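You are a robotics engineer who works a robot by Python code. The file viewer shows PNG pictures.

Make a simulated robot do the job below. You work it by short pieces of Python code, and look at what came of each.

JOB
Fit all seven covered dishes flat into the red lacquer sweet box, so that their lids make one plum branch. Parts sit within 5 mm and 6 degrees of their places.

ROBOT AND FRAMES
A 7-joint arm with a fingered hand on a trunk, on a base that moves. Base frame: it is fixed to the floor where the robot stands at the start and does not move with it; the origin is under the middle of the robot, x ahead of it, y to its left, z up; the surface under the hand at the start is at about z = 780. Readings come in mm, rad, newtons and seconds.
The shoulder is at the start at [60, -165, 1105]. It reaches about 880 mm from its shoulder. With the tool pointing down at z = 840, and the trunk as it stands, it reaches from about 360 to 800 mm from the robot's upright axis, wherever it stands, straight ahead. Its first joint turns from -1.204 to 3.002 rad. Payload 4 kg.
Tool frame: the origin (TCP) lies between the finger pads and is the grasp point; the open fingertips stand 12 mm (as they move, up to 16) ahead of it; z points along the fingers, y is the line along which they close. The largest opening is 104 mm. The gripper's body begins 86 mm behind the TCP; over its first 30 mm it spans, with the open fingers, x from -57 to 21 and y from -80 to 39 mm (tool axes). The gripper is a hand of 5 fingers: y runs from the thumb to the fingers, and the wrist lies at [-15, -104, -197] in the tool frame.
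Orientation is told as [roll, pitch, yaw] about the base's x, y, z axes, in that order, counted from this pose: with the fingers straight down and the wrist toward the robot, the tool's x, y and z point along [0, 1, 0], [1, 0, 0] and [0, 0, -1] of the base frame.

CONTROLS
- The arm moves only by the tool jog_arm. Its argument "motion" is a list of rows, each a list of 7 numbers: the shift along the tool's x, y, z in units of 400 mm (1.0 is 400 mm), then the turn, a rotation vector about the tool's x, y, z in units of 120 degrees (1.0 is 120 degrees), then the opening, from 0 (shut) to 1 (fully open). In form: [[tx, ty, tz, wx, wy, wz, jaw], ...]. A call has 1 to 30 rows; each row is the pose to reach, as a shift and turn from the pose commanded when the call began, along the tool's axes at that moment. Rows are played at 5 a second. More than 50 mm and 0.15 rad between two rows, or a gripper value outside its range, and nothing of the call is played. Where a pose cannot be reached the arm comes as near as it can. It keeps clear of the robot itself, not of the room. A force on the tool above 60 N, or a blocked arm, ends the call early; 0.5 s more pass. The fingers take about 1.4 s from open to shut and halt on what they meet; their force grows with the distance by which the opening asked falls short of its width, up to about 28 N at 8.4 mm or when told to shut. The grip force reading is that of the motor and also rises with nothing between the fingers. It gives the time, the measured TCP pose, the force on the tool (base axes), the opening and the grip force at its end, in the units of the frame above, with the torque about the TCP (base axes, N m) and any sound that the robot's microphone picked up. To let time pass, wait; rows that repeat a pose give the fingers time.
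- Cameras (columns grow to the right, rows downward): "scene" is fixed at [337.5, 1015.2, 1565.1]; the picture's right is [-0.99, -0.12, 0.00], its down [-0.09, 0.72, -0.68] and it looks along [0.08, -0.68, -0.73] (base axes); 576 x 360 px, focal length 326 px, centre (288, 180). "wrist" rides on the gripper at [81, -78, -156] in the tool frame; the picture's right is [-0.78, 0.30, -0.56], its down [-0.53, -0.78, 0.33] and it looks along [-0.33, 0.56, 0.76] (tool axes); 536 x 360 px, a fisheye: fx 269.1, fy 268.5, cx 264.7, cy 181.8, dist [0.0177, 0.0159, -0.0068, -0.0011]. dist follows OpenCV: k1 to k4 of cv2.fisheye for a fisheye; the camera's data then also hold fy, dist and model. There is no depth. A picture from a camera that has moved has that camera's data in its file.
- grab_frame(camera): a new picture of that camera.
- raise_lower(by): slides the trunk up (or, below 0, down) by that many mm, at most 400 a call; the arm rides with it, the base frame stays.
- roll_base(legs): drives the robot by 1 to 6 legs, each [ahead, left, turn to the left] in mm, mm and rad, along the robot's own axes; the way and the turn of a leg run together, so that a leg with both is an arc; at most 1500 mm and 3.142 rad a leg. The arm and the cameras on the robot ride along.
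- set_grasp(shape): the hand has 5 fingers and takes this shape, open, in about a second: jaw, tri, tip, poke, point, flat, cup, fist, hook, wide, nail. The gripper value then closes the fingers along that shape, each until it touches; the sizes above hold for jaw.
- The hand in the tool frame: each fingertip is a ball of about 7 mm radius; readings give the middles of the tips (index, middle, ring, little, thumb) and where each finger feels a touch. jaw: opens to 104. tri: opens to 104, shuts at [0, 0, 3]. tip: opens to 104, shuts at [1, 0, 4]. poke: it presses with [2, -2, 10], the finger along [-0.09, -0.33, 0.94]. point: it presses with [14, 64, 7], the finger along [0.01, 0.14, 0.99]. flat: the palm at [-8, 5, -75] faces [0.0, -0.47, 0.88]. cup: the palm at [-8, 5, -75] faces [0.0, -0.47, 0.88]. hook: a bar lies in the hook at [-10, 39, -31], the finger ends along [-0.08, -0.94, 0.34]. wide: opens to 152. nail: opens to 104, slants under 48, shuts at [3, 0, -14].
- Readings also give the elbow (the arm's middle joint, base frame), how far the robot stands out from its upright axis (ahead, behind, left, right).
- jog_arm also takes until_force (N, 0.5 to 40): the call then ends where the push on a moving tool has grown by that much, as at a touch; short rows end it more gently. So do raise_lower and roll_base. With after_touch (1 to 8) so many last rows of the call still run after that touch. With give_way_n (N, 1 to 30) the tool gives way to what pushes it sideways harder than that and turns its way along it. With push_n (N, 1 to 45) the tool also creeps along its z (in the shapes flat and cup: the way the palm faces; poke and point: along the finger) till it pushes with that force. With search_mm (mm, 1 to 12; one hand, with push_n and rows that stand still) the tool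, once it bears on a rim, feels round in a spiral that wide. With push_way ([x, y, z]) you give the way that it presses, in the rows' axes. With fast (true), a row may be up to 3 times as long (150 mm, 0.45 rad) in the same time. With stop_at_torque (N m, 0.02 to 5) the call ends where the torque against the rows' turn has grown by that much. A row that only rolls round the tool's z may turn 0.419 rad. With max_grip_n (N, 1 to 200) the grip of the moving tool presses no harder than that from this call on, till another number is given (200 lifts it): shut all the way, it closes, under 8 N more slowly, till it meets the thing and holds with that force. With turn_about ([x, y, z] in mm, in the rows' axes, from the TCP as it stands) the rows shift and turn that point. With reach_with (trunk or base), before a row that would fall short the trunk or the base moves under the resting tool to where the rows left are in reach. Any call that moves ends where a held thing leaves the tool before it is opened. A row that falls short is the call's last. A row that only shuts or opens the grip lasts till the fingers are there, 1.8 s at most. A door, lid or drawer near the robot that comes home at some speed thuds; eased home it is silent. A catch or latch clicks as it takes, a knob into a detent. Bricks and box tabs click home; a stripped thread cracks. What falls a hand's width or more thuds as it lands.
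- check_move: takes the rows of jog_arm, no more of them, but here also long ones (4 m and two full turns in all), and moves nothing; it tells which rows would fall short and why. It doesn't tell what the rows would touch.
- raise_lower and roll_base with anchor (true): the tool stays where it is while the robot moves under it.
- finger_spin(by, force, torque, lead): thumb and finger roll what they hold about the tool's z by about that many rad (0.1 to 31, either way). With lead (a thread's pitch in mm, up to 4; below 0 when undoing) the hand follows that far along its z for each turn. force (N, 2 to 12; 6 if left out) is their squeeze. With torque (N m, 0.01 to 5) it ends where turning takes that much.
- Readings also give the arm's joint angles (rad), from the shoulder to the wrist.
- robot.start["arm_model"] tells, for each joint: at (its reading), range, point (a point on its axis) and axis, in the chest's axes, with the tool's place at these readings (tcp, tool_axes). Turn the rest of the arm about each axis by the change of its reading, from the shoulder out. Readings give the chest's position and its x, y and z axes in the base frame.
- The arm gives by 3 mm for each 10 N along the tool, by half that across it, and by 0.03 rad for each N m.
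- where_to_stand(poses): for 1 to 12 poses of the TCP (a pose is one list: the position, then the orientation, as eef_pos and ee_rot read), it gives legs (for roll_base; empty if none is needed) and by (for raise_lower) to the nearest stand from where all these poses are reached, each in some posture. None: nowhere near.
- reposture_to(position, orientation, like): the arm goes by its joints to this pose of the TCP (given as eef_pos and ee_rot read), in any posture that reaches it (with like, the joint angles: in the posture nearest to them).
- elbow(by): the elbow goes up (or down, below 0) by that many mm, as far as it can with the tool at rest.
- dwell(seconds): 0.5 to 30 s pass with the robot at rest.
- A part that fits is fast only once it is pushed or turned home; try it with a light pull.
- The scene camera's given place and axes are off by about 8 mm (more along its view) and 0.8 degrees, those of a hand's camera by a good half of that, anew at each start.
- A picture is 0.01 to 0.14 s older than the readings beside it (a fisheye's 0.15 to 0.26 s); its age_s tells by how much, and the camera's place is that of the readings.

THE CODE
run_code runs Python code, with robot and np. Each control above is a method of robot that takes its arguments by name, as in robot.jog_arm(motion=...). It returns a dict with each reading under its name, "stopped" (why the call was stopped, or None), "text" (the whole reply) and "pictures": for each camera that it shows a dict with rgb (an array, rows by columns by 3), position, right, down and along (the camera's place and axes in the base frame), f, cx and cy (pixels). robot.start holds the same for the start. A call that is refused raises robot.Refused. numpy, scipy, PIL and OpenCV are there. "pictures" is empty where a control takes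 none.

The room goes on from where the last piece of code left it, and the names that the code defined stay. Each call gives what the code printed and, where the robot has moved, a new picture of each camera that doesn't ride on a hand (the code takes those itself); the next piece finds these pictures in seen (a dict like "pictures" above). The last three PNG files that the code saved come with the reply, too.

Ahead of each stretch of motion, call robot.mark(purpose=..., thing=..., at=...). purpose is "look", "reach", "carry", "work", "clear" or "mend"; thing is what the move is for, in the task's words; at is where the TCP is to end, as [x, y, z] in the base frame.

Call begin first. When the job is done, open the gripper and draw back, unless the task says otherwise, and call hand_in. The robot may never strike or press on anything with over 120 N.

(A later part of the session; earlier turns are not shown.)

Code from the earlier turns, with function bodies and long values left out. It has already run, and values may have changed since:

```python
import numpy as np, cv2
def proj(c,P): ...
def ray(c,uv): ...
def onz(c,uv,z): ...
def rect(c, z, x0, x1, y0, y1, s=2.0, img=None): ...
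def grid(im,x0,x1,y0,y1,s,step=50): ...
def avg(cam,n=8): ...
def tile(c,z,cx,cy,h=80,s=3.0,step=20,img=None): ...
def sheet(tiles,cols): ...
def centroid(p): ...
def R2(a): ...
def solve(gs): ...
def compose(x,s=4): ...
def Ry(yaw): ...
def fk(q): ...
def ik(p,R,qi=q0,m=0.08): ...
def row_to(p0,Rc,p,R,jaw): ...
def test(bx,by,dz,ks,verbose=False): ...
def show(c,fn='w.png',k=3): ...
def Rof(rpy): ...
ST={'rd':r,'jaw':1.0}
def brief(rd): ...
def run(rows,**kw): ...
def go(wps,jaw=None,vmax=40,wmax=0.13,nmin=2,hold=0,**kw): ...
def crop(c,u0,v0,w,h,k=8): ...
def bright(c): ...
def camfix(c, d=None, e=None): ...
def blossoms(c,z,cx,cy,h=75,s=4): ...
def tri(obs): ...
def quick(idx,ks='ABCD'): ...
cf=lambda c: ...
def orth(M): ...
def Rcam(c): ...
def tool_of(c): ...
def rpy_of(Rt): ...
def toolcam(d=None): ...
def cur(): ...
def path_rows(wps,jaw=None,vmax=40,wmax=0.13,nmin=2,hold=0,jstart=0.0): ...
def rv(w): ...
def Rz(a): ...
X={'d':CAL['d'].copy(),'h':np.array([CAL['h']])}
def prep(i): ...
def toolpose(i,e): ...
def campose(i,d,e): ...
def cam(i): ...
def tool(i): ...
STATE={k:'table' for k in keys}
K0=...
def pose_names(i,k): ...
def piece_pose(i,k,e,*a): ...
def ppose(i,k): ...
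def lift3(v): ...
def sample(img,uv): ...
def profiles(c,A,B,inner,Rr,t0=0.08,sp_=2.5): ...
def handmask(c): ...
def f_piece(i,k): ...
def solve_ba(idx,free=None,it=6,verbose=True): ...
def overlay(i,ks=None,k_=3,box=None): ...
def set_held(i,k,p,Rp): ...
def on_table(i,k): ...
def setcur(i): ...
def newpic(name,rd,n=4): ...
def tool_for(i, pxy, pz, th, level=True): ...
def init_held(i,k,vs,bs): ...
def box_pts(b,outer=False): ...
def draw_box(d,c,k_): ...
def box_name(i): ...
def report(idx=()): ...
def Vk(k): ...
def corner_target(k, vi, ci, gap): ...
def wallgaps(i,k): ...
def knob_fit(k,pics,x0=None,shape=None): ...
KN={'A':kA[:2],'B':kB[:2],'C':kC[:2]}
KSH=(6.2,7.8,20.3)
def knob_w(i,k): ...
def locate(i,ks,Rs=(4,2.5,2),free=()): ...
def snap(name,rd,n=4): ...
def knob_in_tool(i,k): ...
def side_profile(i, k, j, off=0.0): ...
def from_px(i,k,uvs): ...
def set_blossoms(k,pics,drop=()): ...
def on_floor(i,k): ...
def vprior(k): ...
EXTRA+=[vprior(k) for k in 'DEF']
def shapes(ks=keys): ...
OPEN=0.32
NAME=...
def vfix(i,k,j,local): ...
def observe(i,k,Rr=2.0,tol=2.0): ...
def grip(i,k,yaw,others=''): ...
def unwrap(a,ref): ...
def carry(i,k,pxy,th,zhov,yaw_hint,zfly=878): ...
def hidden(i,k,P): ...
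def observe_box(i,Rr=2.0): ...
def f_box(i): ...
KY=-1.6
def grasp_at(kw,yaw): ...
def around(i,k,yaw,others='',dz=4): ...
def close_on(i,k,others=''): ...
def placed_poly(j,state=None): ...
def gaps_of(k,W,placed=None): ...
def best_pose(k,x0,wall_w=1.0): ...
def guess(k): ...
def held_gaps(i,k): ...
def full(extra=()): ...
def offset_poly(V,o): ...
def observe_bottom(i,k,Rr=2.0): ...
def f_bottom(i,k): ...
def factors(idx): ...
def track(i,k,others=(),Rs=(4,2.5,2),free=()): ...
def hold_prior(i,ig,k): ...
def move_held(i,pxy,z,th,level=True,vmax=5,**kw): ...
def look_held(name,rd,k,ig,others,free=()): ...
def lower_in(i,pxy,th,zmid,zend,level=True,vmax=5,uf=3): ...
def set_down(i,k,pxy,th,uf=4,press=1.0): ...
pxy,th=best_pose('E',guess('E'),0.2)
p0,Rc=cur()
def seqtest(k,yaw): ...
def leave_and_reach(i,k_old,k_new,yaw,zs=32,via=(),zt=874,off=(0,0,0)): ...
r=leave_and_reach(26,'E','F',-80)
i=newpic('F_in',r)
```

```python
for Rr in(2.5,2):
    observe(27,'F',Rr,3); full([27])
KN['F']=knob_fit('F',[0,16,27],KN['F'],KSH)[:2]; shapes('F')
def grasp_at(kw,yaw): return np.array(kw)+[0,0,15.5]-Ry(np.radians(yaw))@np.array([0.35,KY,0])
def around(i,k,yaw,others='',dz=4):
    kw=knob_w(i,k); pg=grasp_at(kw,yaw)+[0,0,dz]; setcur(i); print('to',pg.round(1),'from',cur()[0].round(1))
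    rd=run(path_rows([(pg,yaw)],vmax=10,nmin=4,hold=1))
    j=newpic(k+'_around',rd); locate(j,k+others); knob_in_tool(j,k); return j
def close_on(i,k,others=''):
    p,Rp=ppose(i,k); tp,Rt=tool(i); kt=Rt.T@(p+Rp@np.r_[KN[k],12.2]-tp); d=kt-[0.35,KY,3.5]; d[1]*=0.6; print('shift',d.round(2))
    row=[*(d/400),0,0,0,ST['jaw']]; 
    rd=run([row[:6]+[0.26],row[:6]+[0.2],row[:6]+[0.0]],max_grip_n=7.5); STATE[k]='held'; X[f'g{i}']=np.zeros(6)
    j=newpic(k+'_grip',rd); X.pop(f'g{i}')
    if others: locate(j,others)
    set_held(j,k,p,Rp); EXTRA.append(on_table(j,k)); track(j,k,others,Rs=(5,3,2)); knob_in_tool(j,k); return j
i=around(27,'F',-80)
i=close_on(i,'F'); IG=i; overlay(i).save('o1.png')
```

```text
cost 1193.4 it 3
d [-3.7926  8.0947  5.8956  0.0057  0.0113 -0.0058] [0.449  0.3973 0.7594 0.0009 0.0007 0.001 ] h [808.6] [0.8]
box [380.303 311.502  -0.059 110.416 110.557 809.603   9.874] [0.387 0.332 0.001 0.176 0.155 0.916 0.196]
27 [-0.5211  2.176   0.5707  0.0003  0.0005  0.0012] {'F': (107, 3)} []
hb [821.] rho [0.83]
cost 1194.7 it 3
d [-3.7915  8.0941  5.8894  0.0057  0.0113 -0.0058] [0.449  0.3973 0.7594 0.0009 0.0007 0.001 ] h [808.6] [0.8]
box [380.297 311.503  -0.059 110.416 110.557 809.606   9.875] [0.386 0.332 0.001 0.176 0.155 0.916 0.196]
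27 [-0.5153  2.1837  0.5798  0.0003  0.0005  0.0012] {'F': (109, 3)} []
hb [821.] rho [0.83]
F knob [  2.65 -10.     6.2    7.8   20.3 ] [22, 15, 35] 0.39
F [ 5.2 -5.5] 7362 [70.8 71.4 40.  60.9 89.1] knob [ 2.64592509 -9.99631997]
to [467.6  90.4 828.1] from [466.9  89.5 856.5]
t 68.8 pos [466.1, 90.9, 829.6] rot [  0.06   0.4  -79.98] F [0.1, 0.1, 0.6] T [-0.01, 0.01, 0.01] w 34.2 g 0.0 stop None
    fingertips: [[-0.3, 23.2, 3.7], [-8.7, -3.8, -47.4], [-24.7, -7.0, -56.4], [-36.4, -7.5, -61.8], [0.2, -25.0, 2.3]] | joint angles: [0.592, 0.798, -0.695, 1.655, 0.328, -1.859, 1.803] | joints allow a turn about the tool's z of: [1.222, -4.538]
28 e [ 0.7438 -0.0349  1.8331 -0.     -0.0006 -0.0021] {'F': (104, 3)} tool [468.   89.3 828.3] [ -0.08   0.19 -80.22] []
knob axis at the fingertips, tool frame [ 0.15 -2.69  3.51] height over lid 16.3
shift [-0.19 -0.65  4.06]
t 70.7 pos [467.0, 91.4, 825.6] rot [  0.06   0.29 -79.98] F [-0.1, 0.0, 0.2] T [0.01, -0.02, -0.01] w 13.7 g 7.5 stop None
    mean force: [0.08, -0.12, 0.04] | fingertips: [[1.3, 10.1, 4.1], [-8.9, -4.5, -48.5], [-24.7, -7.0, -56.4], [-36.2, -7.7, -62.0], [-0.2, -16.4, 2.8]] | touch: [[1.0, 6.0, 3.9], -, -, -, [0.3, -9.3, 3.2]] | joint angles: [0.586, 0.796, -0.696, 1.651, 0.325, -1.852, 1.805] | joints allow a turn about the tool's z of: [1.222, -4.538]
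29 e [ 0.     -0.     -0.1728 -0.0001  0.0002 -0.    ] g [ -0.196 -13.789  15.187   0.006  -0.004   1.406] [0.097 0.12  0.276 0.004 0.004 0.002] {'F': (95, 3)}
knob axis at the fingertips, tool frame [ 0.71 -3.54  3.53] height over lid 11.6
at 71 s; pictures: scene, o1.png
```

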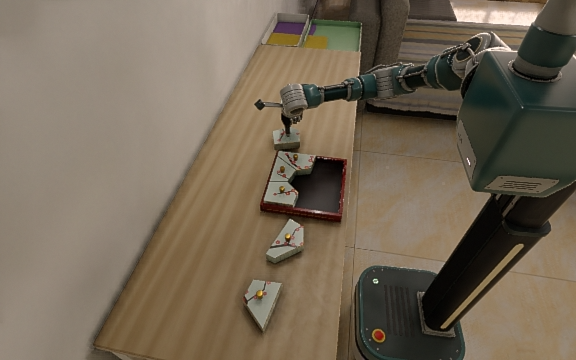

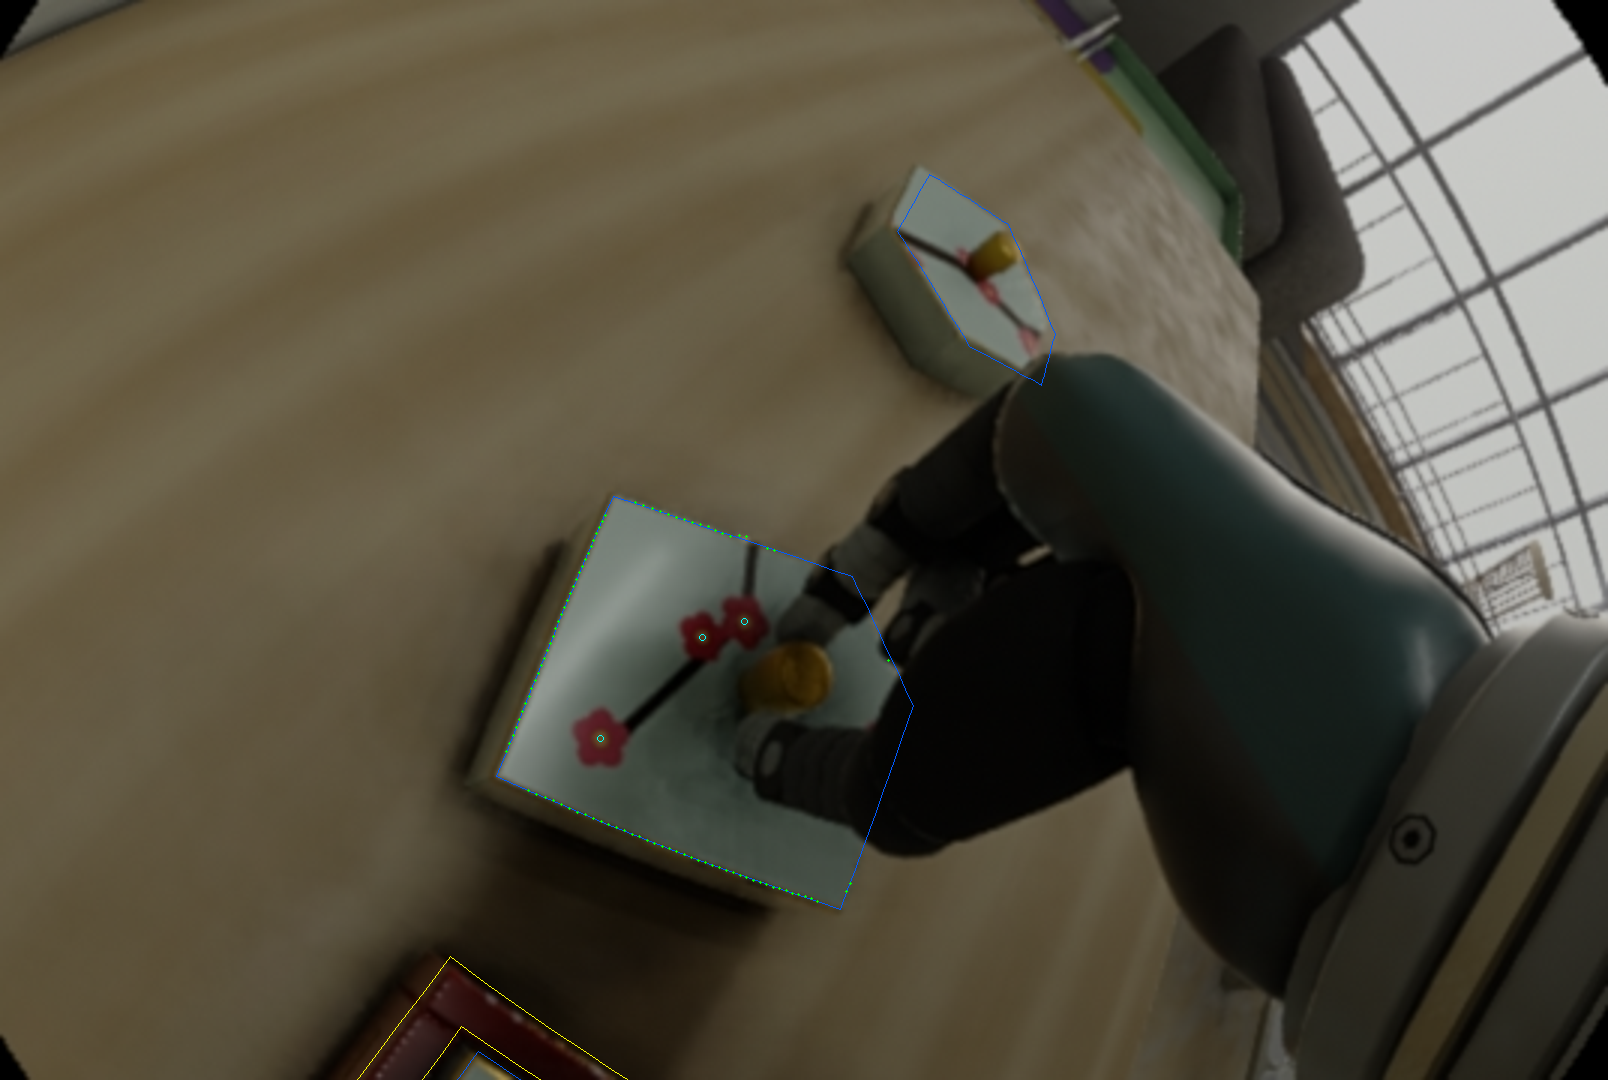

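```python
def show_gaps(k,pxy,th): print(k,pxy.round(1),np.degrees(th).round(1),{n:v.round(1).tolist() for n,v in gaps_of(k,Vk(k)@R2(th).T+pxy).items()})
pxy,th=corner_target('F',0,2,np.array([2.8,3.5])); show_gaps('F',pxy,th)
def carry(i,k,pxy,th,zhov,yaw_hint,zfly=878):
    pt,rp=tool_for(i,pxy,zhov,th,False); setcur(i); p0,_=cur(); y0=np.degrees(ST['pose'][1][2]); y1=unwrap(np.degrees(rp[2]),yaw_hint)
    zf=zfly+pt[2]-zhov; u=(pt-p0)*[1,1,0]; b=p0*[1,1,0]; dy=y1-y0
    print('to',pt.round(1),round(y1,1))
    wps=[(p0+[0,0,32],y0),(b+0.08*u+[0,0,zf-6],y0+0.08*dy),(b+0.5*u+[0,0,zf+4],y0+0.52*dy),(b+0.97*u+[0,0,zf-3],y0+0.98*dy),(pt,y1)]
    rows=path_rows(wps,vmax=30,wmax=0.125,hold=1)
    if len(rows)>30: rows=path_rows(wps,vmax=40,wmax=0.135,hold=1)
    print(len(rows),'rows')
    chk=robot.check_move(motion=rows[:30])['text']
    if len(rows)>30 or not chk.startswith('every row'): print(chk); return None
    robot.mark(purpose='carry',thing=NAME[k],at=[pt[0],pt[1],pt[2]-zhov+X['hb'][0]])
    return run(rows)
r=carry(IG,'F',pxy,th,856,83)
if r:
    i=look_held('F_hover',r,'F',IG,'CD'); overlay(i).save('o1.png')
```

```text
F [319.5 240.9] 162.5 {'w1': [2.2, 2.3], 'w2': [1.6, 1.5], 'D': [0.6, 1.8]}
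to [321.3 254.6 871.2] 81.9
26 rows
t 76.5 pos [318.2, 253.8, 869.4] rot [-0.06  0.23 82.16] F [0.5, 0.4, -2.3] T [0.01, -0.02, 0.02] w 11.7 g 7.6 stop None
    fingertips: [[2.8, 10.9, 3.4], [-8.6, -2.6, -58.1], [-24.6, -4.5, -64.8], [-37.1, -5.3, -69.7], [1.5, -15.3, 3.0]] | touch: [[2.1, 5.7, 4.1], -, -, -, [1.6, -9.3, 3.8]] | joint angles: [0.469, 1.26, -0.773, 2.072, 1.677, -1.014, -0.897] | joints allow a turn about the tool's z of: [2.094, -2.967]
30 e [ 0.3811 -0.3942  0.287  -0.0002 -0.0007  0.0025] g [  0.301 -12.157  16.642  -0.06   -0.044   1.399] [0.123 0.153 0.43  0.005 0.007 0.002] {'F': (95, 3), 'box': (90, 0), 'D': (43, 1)}
knob axis at the fingertips, tool frame [ 2.   -2.45  3.18] height over lid 13.1
F z 852.5 rpy [ -2.91   3.15 162.23]
  play top {'w1': [1.9, 2.3], 'w2': [-0.4, -0.3], 'D': [2.6, 3.9]}
  play bottom {'w1': [2.8, 3.3], 'w2': [1.4, 1.5], 'D': [1.0, 2.2]}
at 77 s; pictures: scene, o1.png
```

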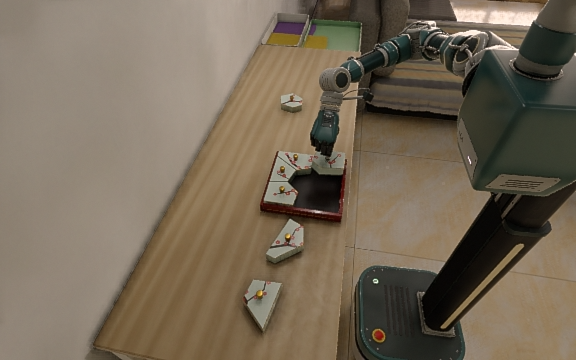

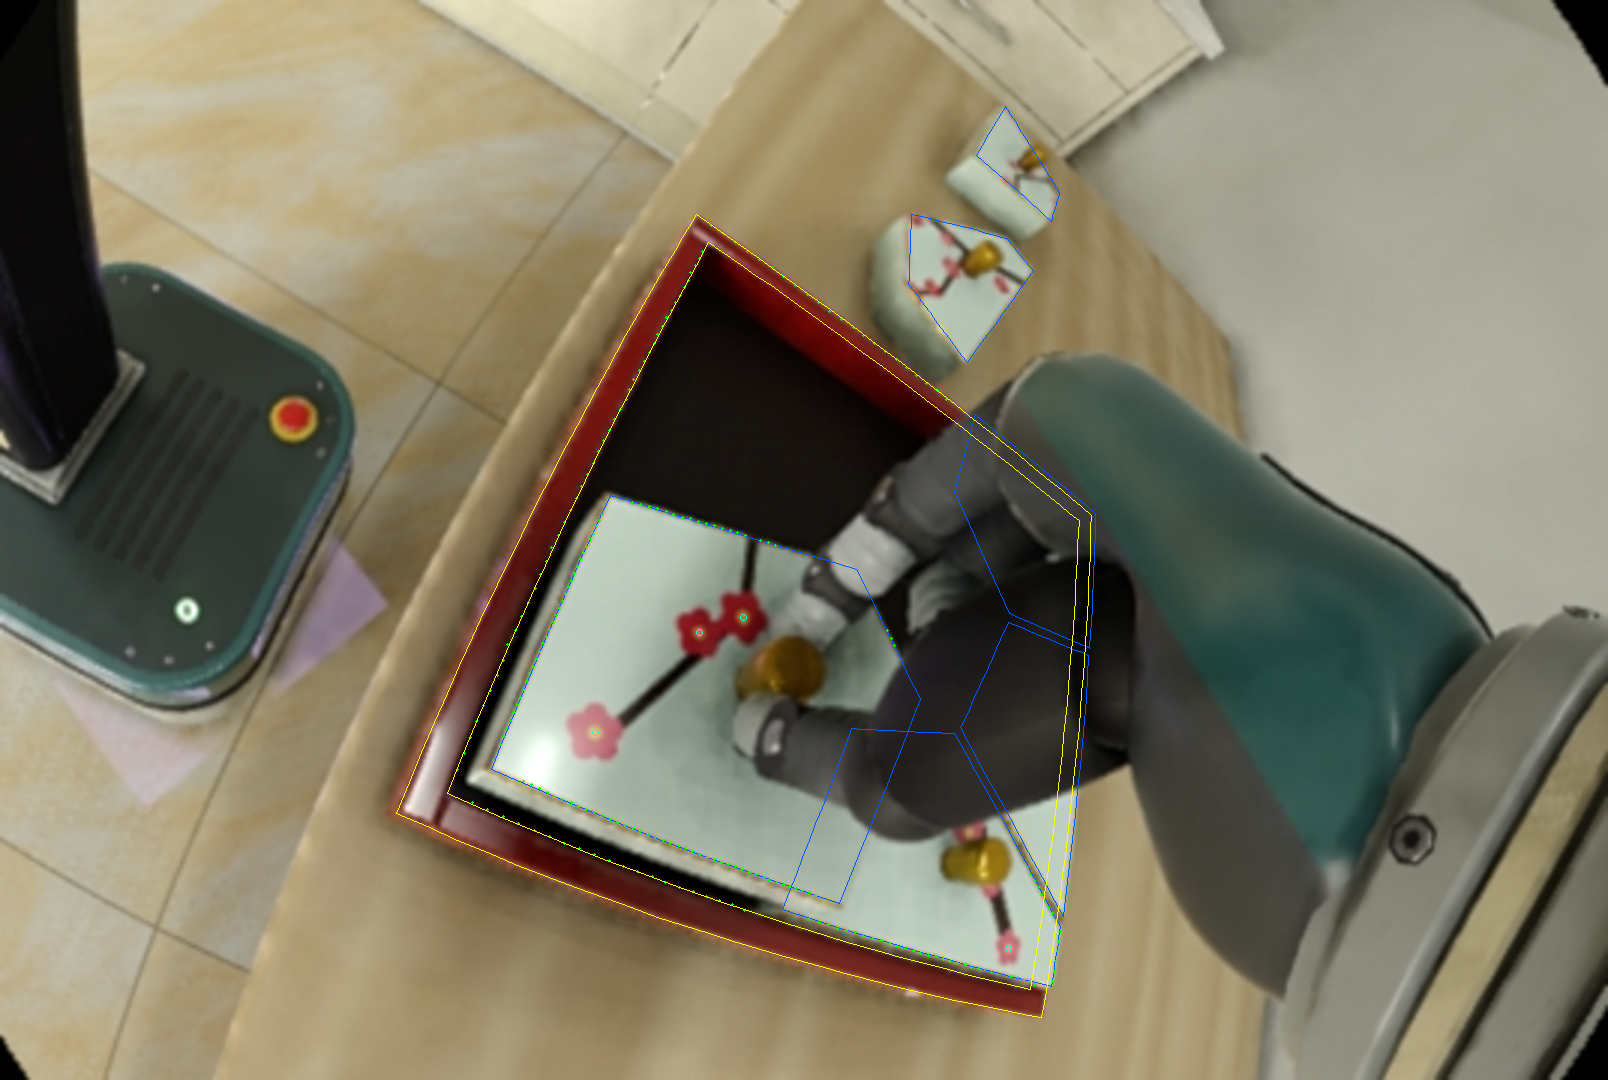

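```python
hb=X['hb'][0]
pxy,th=corner_target('F',0,2,np.array([2.4,3.2])); show_gaps('F',pxy,th)
r=move_held(30,pxy,hb+28.5,th,hold=1)
i=look_held('F_low',r,'F',IG,'D'); overlay(i,box=(120,130,360,350),k_=5).save('o1.png')
```

```text
F [319.1 240.6] 162.5 {'w1': [1.9, 2.0], 'w2': [1.2, 1.1], 'D': [1.0, 2.2]}
step [ 2.6  0.3 -3.5] [3.6  2.32 0.26]
t 77.6 pos [321.6, 255.0, 867.1] rot [ 3.55  2.35 82.51] F [1.2, 0.2, -1.2] T [0.0, 0.0, 0.04] w 11.7 g 7.4 stop None
    fingertips: [[2.8, 10.9, 3.4], [-8.6, -2.6, -58.1], [-24.6, -4.5, -64.8], [-37.1, -5.3, -69.7], [1.5, -15.3, 3.0]] | touch: [[2.3, 6.0, 4.3], -, -, -, [2.3, -8.8, 3.3]] | joint angles: [0.524, 1.197, -0.794, 2.028, 1.658, -1.121, -0.846] | joints allow a turn about the tool's z of: [2.094, -2.793]
31 e [ 0.1584  0.4759  1.041   0.0003 -0.0004  0.0007] g [  0.208 -12.118  16.732  -0.065  -0.045   1.4  ] [0.123 0.153 0.428 0.005 0.007 0.002] {'F': (95, 3), 'box': (88, 0), 'D': (47, 1)}
knob axis at the fingertips, tool frame [ 1.95 -2.4   3.72] height over lid 12.6
F z 850.5 rpy [ -0.14   0.14 162.56]
  play top {'w1': [3.8, 3.8], 'w2': [2.4, 2.2], 'D': [0.1, 1.2]}
  play bottom {'w1': [3.9, 3.8], 'w2': [2.5, 2.3], 'D': [0.1, 1.1]}
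at 78 s; pictures: scene, o1.png
```

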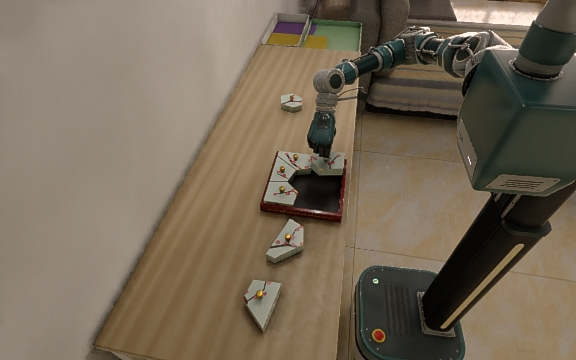

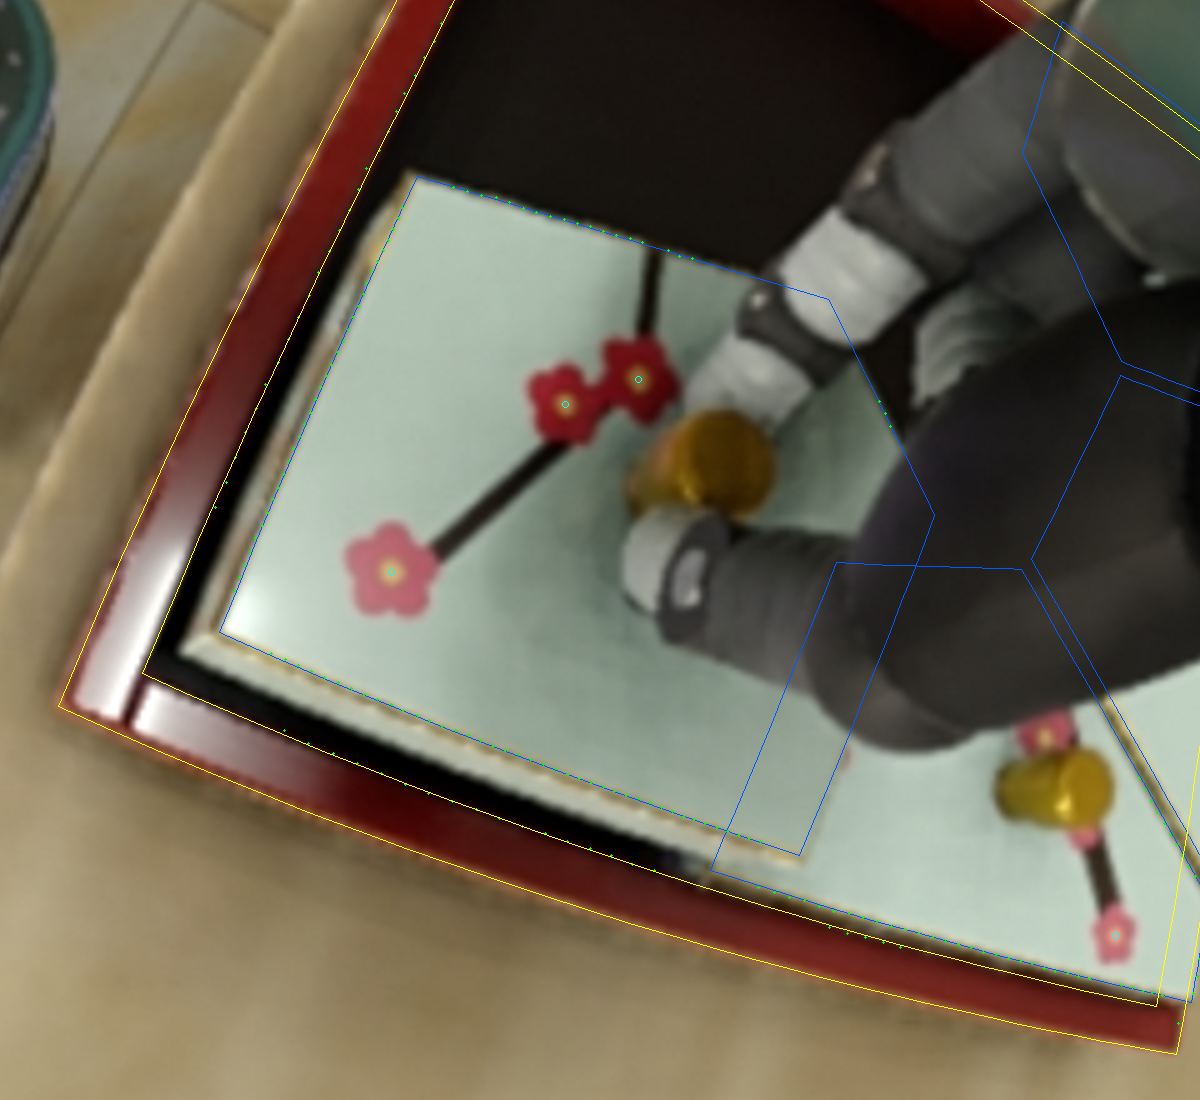

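```python
pxy,th=corner_target('F',0,2,np.array([2.0,3.0])); show_gaps('F',pxy,th)
r=lower_in(31,pxy,th,hb+28,hb+4.5,level=True,uf=2.5)
i=look_held('F_in',r,'F',IG,'D'); overlay(i,box=(120,130,360,350),k_=5).save('o1.png')
```

```text
F [318.7 240.4] 162.5 {'w1': [1.7, 1.7], 'w2': [0.7, 0.7], 'D': [1.4, 2.5]}
step [-1.7 -2.  -1.6] [ 0.16  0.11 -0.07]
t 79.4 pos [321.2, 253.1, 842.6] rot [ 3.55  2.52 82.45] F [-0.5, -0.5, -0.7] T [-0.04, 0.02, 0.0] w 11.6 g 7.7 stop None
    fingertips: [[2.8, 10.9, 3.4], [-8.6, -2.6, -58.1], [-24.6, -4.5, -64.8], [-37.1, -5.3, -69.7], [0.0, -14.6, 3.7]] | touch: [[2.4, 6.4, 3.7], -, -, -, [1.4, -9.6, 3.2]] | joint angles: [0.485, 1.178, -0.813, 1.988, 1.634, -1.084, -0.888] | joints allow a turn about the tool's z of: [2.269, -2.793]
32 e [ 0.1195 -0.8737  0.5049 -0.0008 -0.0003  0.0009] g [ -0.097 -12.348  15.988  -0.067  -0.036   1.423] [0.109 0.134 0.342 0.005 0.006 0.002] {'F': (96, 3), 'box': (86, 0), 'D': (48, 2)}
knob axis at the fingertips, tool frame [ 1.86 -2.5   3.82] height over lid 11.9
F z 826.0 rpy [  0.38   0.47 163.94]
  play top {'w1': [2.9, 0.7], 'w2': [2.7, 0.8], 'D': [1.2, 0.9]}
  play bottom {'w1': [2.6, 0.5], 'w2': [2.8, 0.9], 'D': [1.0, 0.6]}
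at 79 s; pictures: scene, o1.png
```

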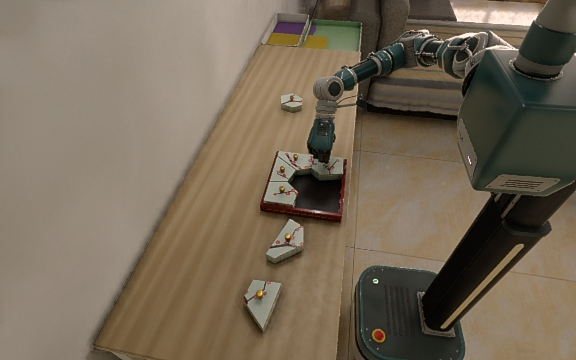

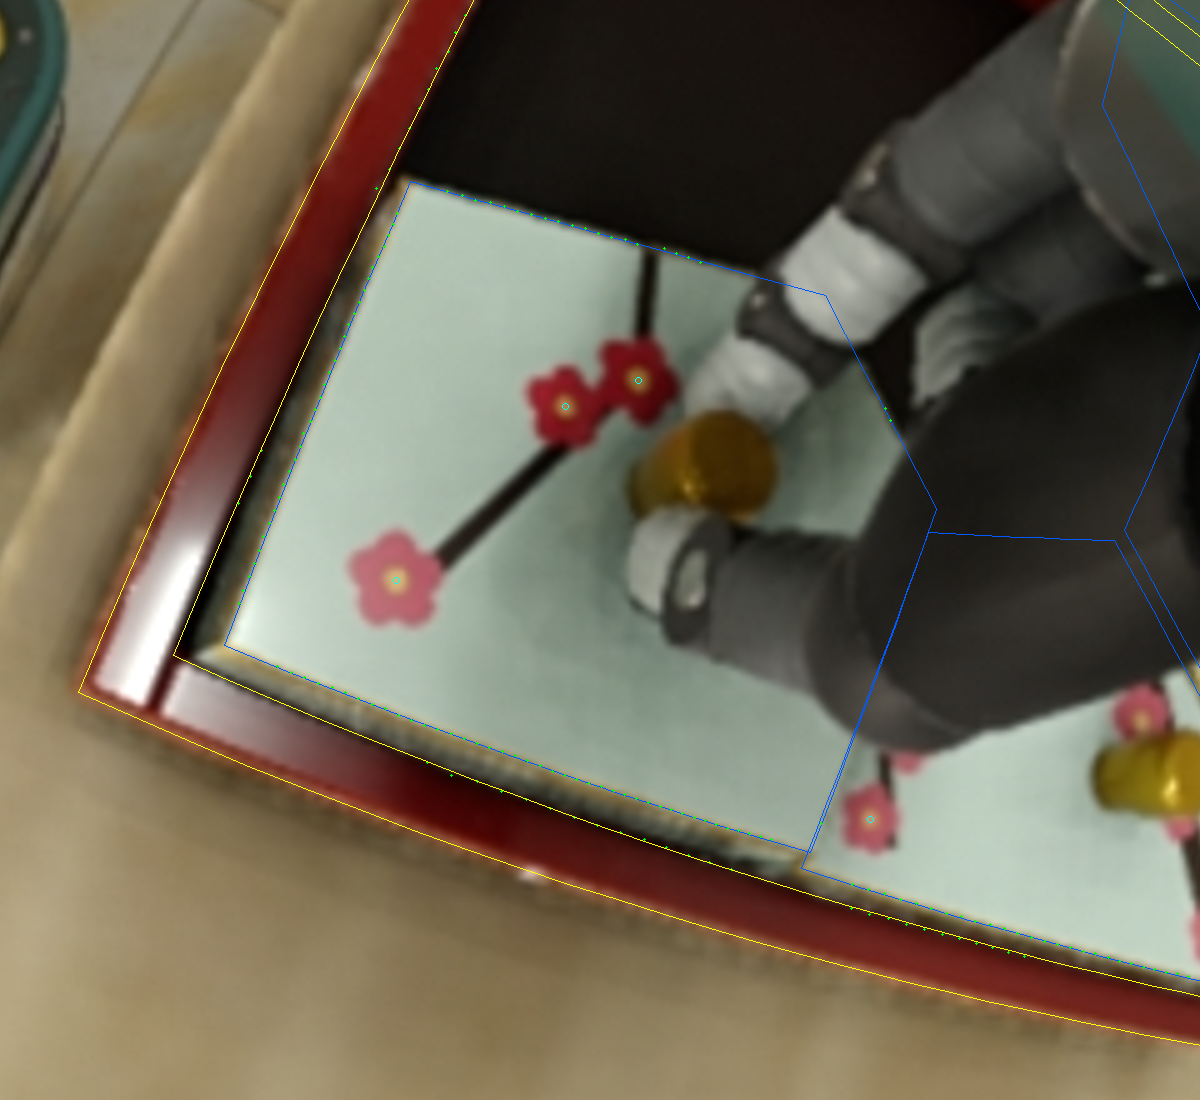

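```python
pxy,th=corner_target('F',0,2,np.array([1.0,1.2]))
r=set_down(32,'F',pxy,th)
i=look_held('F_down',r,'F',IG,'D'); overlay(i,box=(120,130,360,350),k_=5).save('o1.png')
```

```text
step [-1.71 -2.06  0.  ] -1.45 -4.9
t 80.6 pos [319.6, 251.7, 837.2] rot [ 3.5   2.81 81.19] F [1.6, 0.3, 1.2] T [0.03, -0.01, 0.03] w 11.8 g 7.7 stop None
    fingertips: [[1.2, 10.8, 3.8], [-8.6, -2.6, -58.1], [-24.6, -4.5, -64.8], [-37.1, -5.3, -69.7], [0.0, -14.6, 3.7]] | touch: [[-0.1, 7.4, 4.8], -, -, -, [-0.4, -8.5, 3.0]] | joint angles: [0.469, 1.19, -0.815, 1.997, 1.618, -1.058, -0.869] | joints allow a turn about the tool's z of: [2.094, -2.793]
33 e [ 0.1506 -1.5734 -0.898  -0.0015 -0.0009 -0.0002] g [ -0.577 -11.789  16.106  -0.046  -0.056   1.426] [0.12  0.149 0.418 0.006 0.008 0.002] {'F': (94, 3), 'box': (67, 0), 'D': (47, 2)}
knob axis at the fingertips, tool frame [ 1.17 -2.21  3.58] height over lid 12.0
F z 820.8 rpy [ -0.39  -0.83 162.77]
  play top {'w1': [0.5, 0.1], 'w2': [0.2, -0.3], 'D': [2.1, 2.9]}
  play bottom {'w1': [0.8, 0.4], 'w2': [-0.2, -0.6], 'D': [2.5, 3.3]}
at 81 s; pictures: scene, o1.png
```

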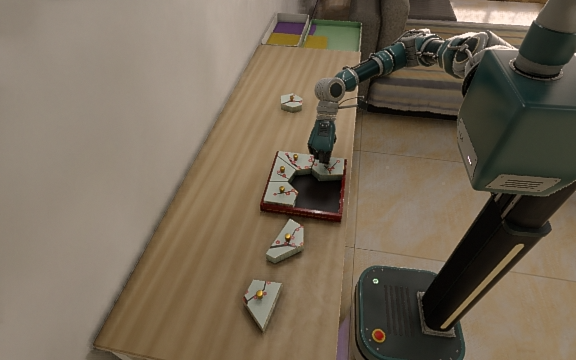

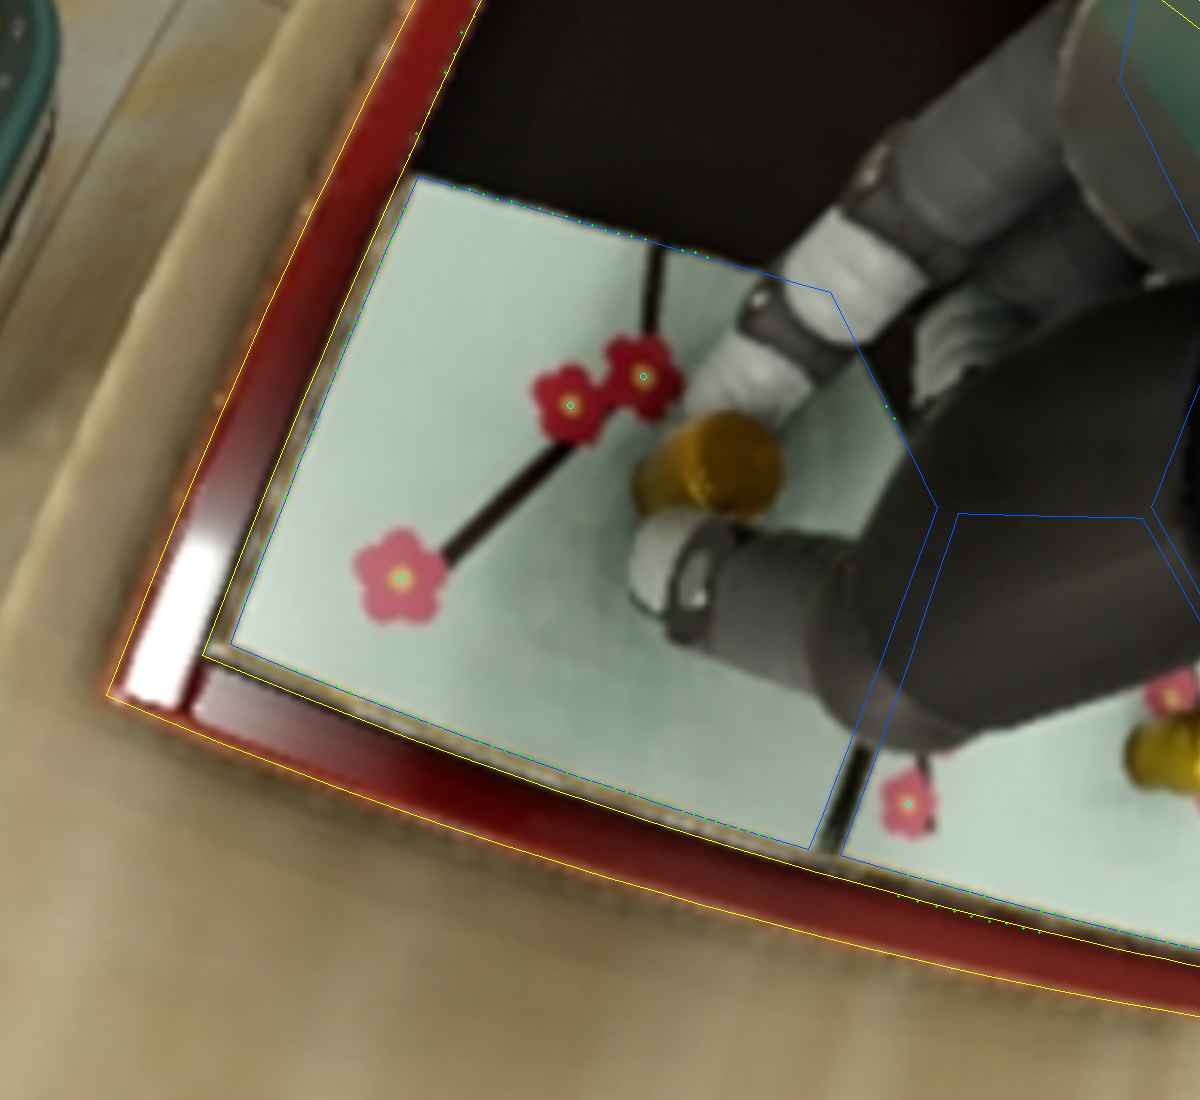

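```python
EXTRA.append(on_floor(33,'F')); full([33]); setcur(33); p0,Rc=cur()
seqtest('B',-25)
KN['B']=knob_fit('B',[2,3,5,6,7,8,9],KN['B'],KSH)[:2]
r=leave_and_reach(33,'F','B',-25,zt=876)
if r:
    i=newpic('B_in',r); locate(i,'AB',Rs=(5,3,2)); overlay(i).save('o1.png')
```

```text
cost 1390.0 it 3
d [-3.766   7.9393  5.3446  0.0053  0.0117 -0.0055] [0.4262 0.3662 0.6815 0.0008 0.0006 0.0009] h [809.] [0.8]
box [380.033 311.702  -0.06  110.354 110.5   810.254   9.863] [0.283 0.259 0.001 0.145 0.133 0.856 0.182]
33 [ 0.0523 -1.1662 -1.0844 -0.001  -0.0009 -0.0006] {'F': (94, 3), 'box': (67, 0), 'D': (47, 2)} [ -0.089 -11.875  15.273  -0.054  -0.051   1.421]
hb [821.3] rho [1.05]
B -25 85 every row is in reach 
   [ 0.37 -0.09 -0.85  1.72 -0.41 -1.82  1.15] [ 0.3   0.56 -0.5   2.    1.13 -1.46 -0.74]
B knob [ 2.89 -2.9   6.2   7.8  20.3 ] [21, 30, 23, 30, 28, 25, 33] 0.57
t 83.1 pos [320.0, 251.5, 835.7] rot [ 3.5   2.92 81.19] F [-0.5, -0.9, 0.6] T [0.01, -0.01, -0.02] w 33.5 g 0.0 stop None
    mean force: [0.37, 0.0, 0.29] | fingertips: [[0.0, 23.7, 4.4], [-7.7, -4.1, -47.1], [-24.8, -6.7, -54.7], [-36.9, -7.9, -62.4], [-0.1, -25.6, 3.5]] | touch: [[3.0, 25.9, 11.9], -, -, -, -] | joint angles: [0.469, 1.185, -0.817, 1.991, 1.616, -1.059, -0.871] | joints allow a turn about the tool's z of: [2.269, -2.793]
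t 87.4 pos [412.6, 528.3, 855.5] rot [  0.17   0.34 -25.21] F [-0.1, -0.1, -0.6] T [-0.01, -0.03, -0.02] w 33.5 g 0.2 stop None
    fingertips: [[0.0, 23.7, 4.4], [-7.7, -4.1, -47.1], [-25.3, -7.7, -56.0], [-36.9, -7.9, -62.4], [-0.1, -25.6, 3.5]] | joint angles: [0.597, 0.035, -1.035, 1.791, -0.122, -1.976, 1.356] | joints allow a turn about the tool's z of: [0.0, -4.538]
34 e [ 0.9483 -1.0006 -0.9019 -0.0023  0.0012 -0.0008] {'box': (21, 0), 'A': (62, 1), 'B': (90, 3)} tool [414.1 528.7 854.7] [  0.06   0.26 -25.23] []
at 87 s; pictures: scene, o1.png
```

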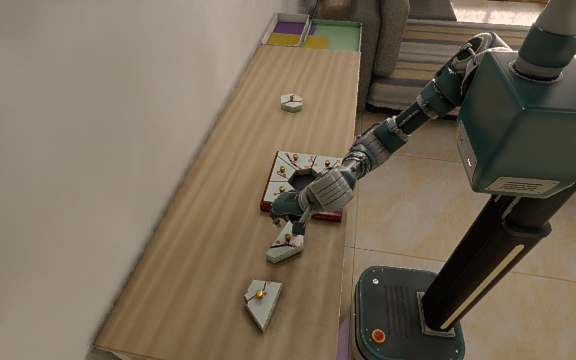

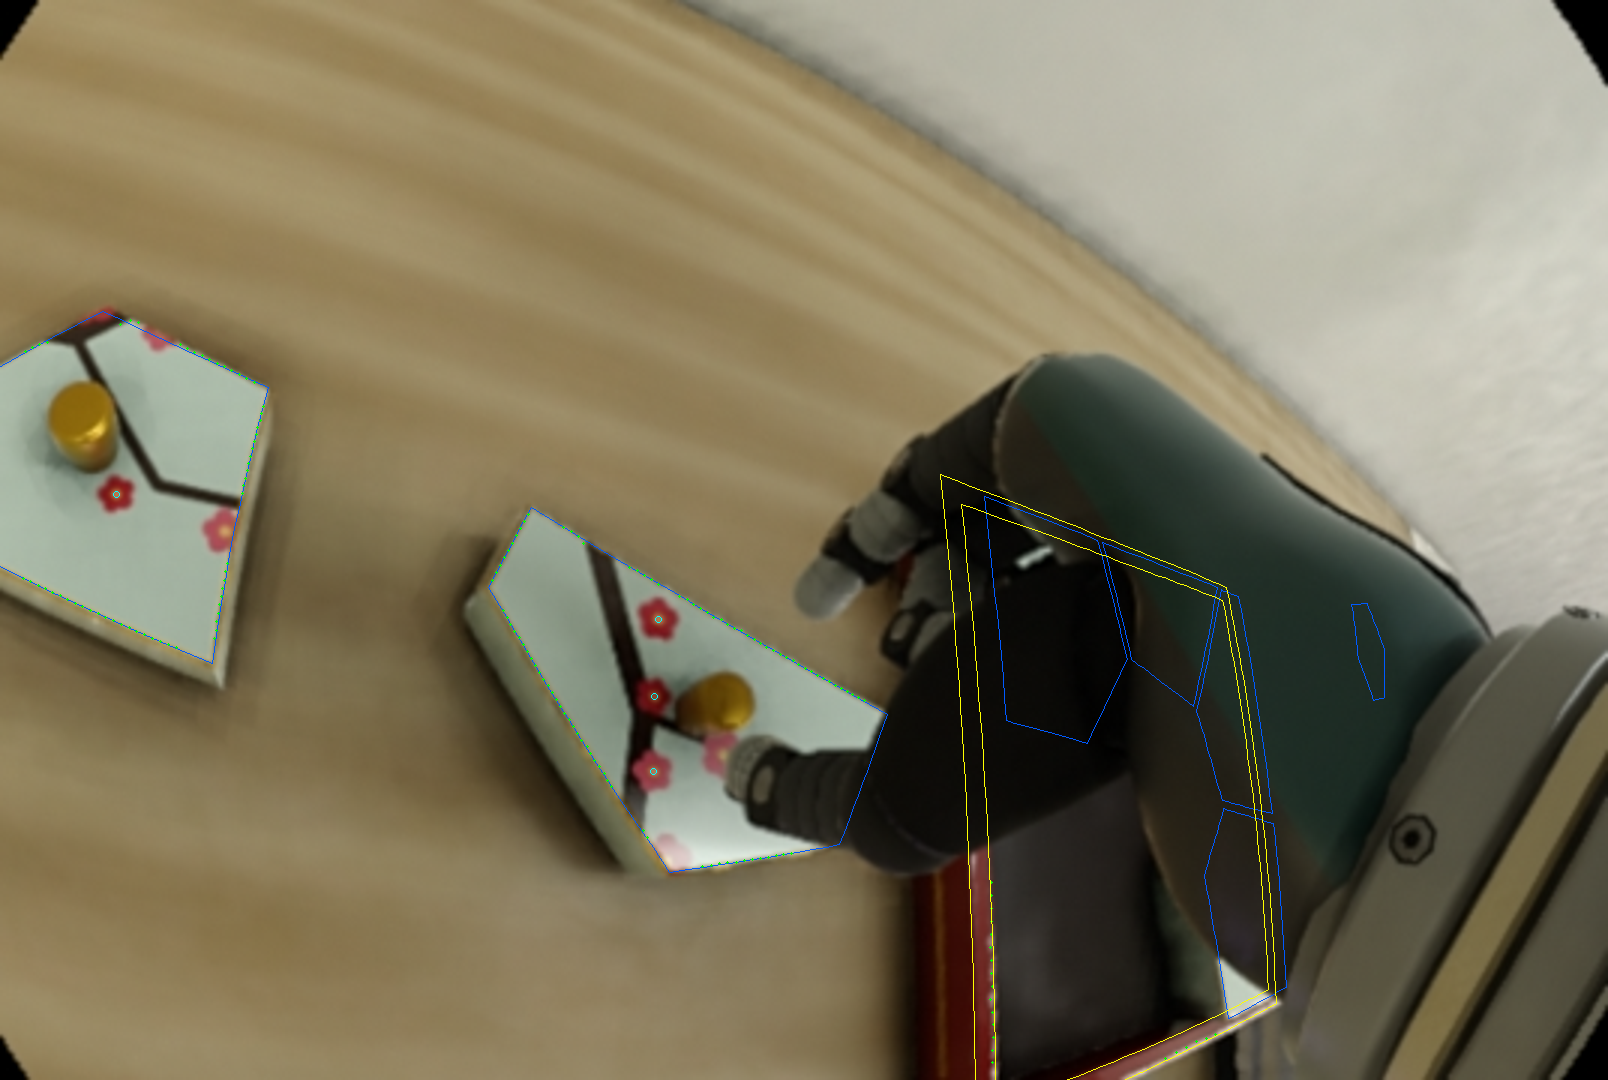

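```python
KN['B']=knob_fit('B',[2,3,5,7,9,34],KN['B'],KSH)[:2]
def close_on(i,k,others=''):
    p,Rp=ppose(i,k); tp,Rt=tool(i); kt=Rt.T@(p+Rp@np.r_[KN[k],12.8]-tp); d=kt-[0.45,KY,3.5]; d[1]*=0.6; print('shift',d.round(2))
    row=[*(d/400),0,0,0,ST['jaw']]; 
    rd=run([row[:6]+[0.26],row[:6]+[0.2],row[:6]+[0.0]],max_grip_n=7.5); STATE[k]='held'; X[f'g{i}']=np.zeros(6)
    j=newpic(k+'_grip',rd); X.pop(f'g{i}')
    if others: locate(j,others)
    set_held(j,k,p,Rp); EXTRA.append(on_table(j,k)); track(j,k,others,Rs=(5,3,2)); knob_in_tool(j,k); return j
i=around(34,'B',-25,'A',dz=4.5)
i=close_on(i,'B','A'); IG=i; overlay(i).save('o1.png')
```

```text
B knob [ 2.91 -2.89  6.2   7.8  20.3 ] [21, 30, 23, 29, 32, 27] 0.55
to [412.2 531.1 829. ] from [414.1 528.7 854.7]
t 88.8 pos [411.4, 533.4, 830.6] rot [ -0.29   0.06 -24.98] F [0.2, -0.7, -0.2] T [-0.01, -0.02, -0.02] w 33.5 g 0.1 stop None
    fingertips: [[0.0, 23.7, 4.4], [-7.7, -4.1, -47.1], [-25.3, -7.7, -56.0], [-36.9, -7.9, -62.4], [-0.1, -25.6, 3.5]] | joint angles: [0.565, 0.035, -1.058, 1.744, -0.147, -1.922, 1.377] | joints allow a turn about the tool's z of: [0.175, -4.538]
35 e [ 0.8343  1.7536  0.0134  0.0026 -0.0013 -0.0009] {'box': (18, 0), 'B': (72, 3), 'A': (66, 1)} tool [411.3 532.4 829.8] [ -0.12   0.03 -25.12] []
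knob axis at the fingertips, tool frame [-0.43 -0.25  3.5 ] height over lid 17.2
shift [-0.87  0.81  4.45]
t 91.1 pos [411.1, 531.9, 825.1] rot [ -0.4    0.11 -25.1 ] F [0.1, -0.4, 1.2] T [-0.03, 0.0, 0.02] w 13.3 g 7.9 stop None
    mean force: [-0.04, -0.29, 0.1] | fingertips: [[0.5, 12.1, 4.3], [-8.2, -3.2, -52.6], [-25.2, -6.9, -61.5], [-36.0, -6.1, -65.9], [-0.5, -14.1, 3.4]] | touch: [[1.1, 7.0, 3.6], -, -, -, [-0.1, -9.5, 2.9]] | joint angles: [0.559, 0.037, -1.059, 1.738, -0.15, -1.911, 1.381] | joints allow a turn about the tool's z of: [0.175, -4.538]
36 e [ 0.1343 -0.0896 -0.8331  0.0002  0.0002  0.0004] {'box': (17, 0), 'A': (65, 1)} tool [411.8 531.8 825. ] [ -0.25   0.15 -24.98] []
36 e [ 0.0792 -0.0943 -0.7726  0.0003  0.      0.0002] g [ 1.55  -5.265 16.184  0.006 -0.001  0.442] [0.08  0.086 0.191 0.004 0.003 0.003] {'box': (17, 0), 'A': (66, 1), 'B': (73, 3), 'Bb': (37, 0)}
knob axis at the fingertips, tool frame [ 0.11 -1.41  3.51] height over lid 12.7
at 91 s; pictures: scene, o1.png
```

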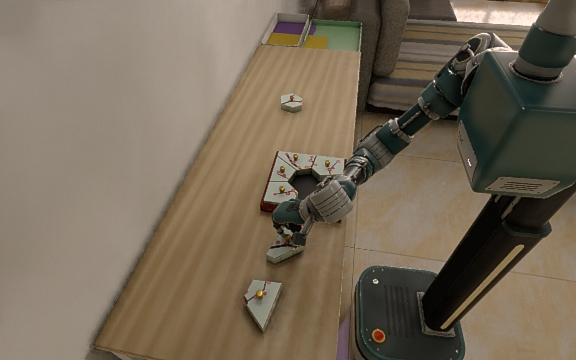

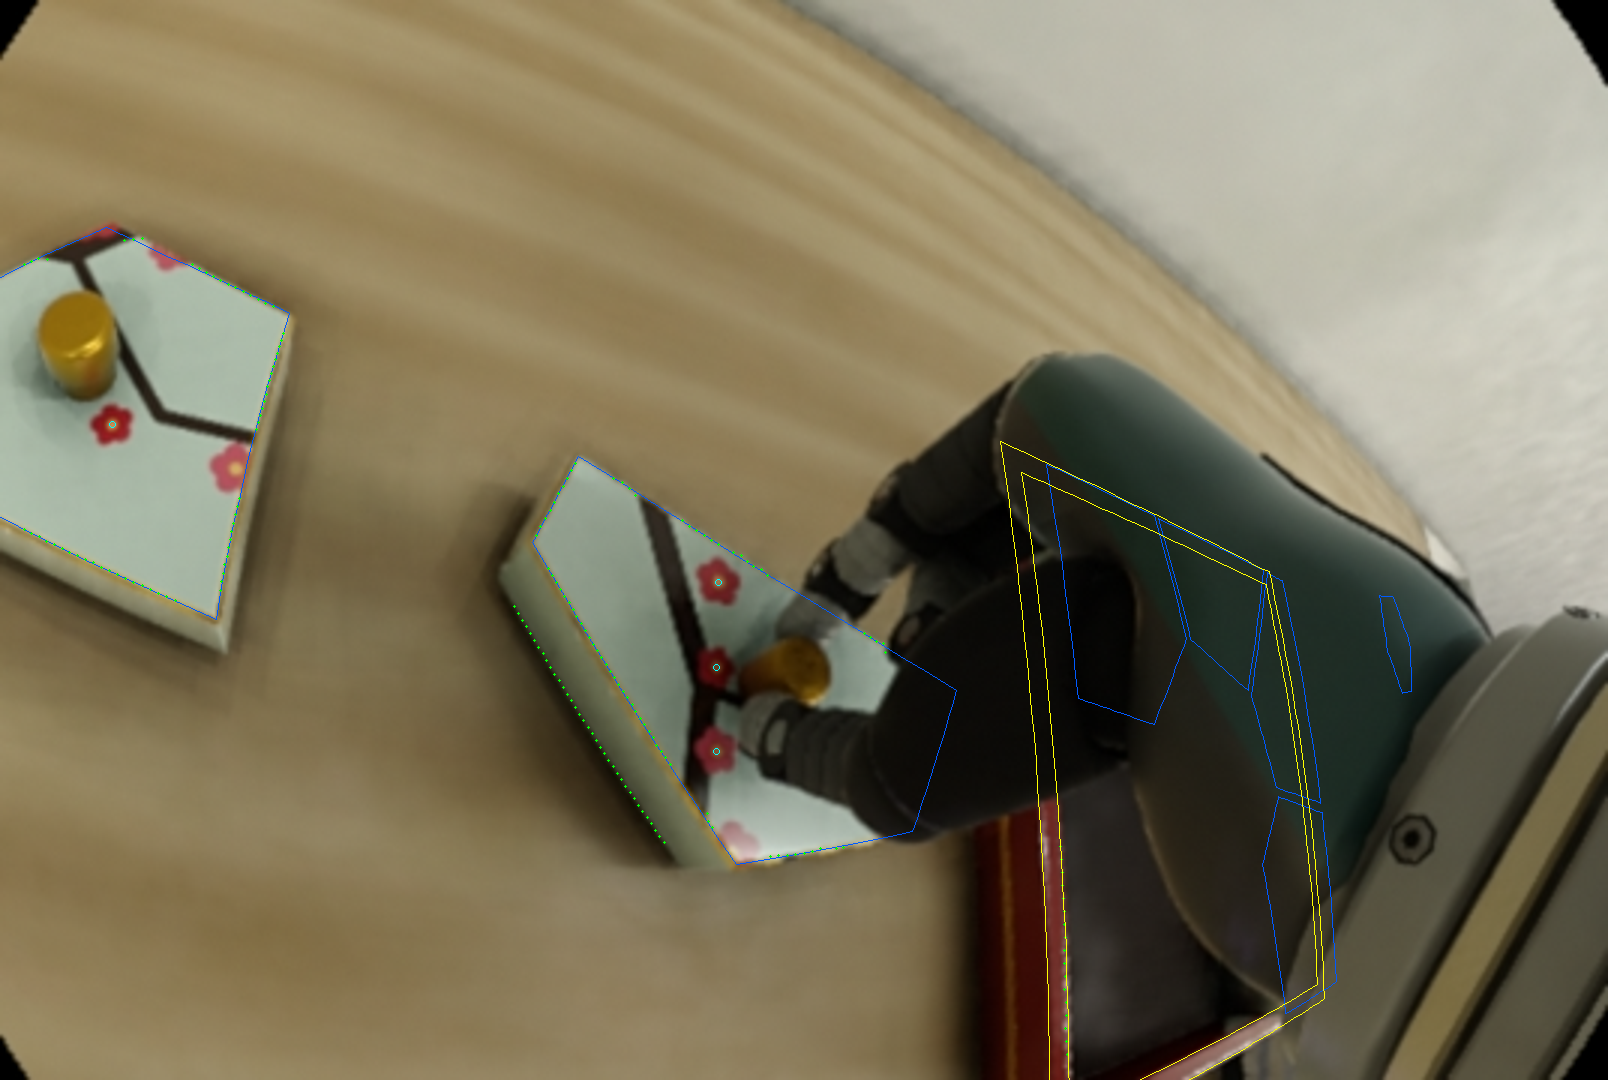

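```python
pxy,th=corner_target('B',0,3,np.array([2.6,3.2])); show_gaps('B',pxy,th)
r=carry(IG,'B',pxy,th,857,85)
if r:
    i=look_held('B_hover',r,'B',IG,'AC')
    for Rr in(3,2): observe(i,'F',Rr,3); observe_bottom(i,'F',Rr); solve_ba([i],free=[f'e{i}',STATE['F']],verbose=False)
    wallgaps(i,'F'); overlay(i).save('o1.png')
```

```text
B [339.8 388.9] 109.0 {'w2': [1.4, 1.4], 'w3': [2.0, 2.0], 'C': [1.5, 1.8]}
to [341.9 393.9 873.2] 83.7
20 rows
t 95.3 pos [341.1, 390.3, 873.0] rot [-0.17 -0.29 83.31] F [0.7, 0.2, -1.4] T [0.02, -0.01, 0.02] w 13.3 g 7.8 stop None
    fingertips: [[0.5, 12.1, 4.3], [-7.7, -2.1, -57.7], [-24.9, -5.3, -65.8], [-36.3, -6.4, -71.5], [-0.5, -14.1, 3.4]] | touch: [[0.8, 7.0, 4.7], -, -, -, [-0.6, -9.7, 3.1]] | joint angles: [0.634, 0.846, -0.883, 2.084, 1.33, -1.178, -0.517] | joints allow a turn about the tool's z of: [1.745, -3.142]
37 e [-0.0549  0.0668  0.7399 -0.0009 -0.     -0.0007] g [ 1.916 -5.47  16.562  0.067  0.02   0.49 ] [0.085 0.092 0.219 0.006 0.004 0.003] {'B': (66, 3), 'box': (21, 0), 'A': (31, 0), 'C': (31, 1), 'Bb': (37, 0), 'Cb': (14, 0)}
knob axis at the fingertips, tool frame [-0.13 -1.29  3.64] height over lid 13.1
B z 857.8 rpy [  3.47  -0.97 111.31]
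  play top {'w2': [0.9, -0.1], 'w3': [5.6, 0.5], 'C': [3.6, 2.0]}
  play bottom {'w2': [-0.8, -1.8], 'w3': [5.9, 0.8], 'C': [5.2, 3.6]}
F z 821.3 rpy [  0.     0.   162.16] gaps to walls x,y: [[0.7, 2.1], [0.9, 72.9], [70.7, 88.8], [100.1, 61.7], [89.8, 1.8]]
at 95 s; pictures: scene, o1.png
```

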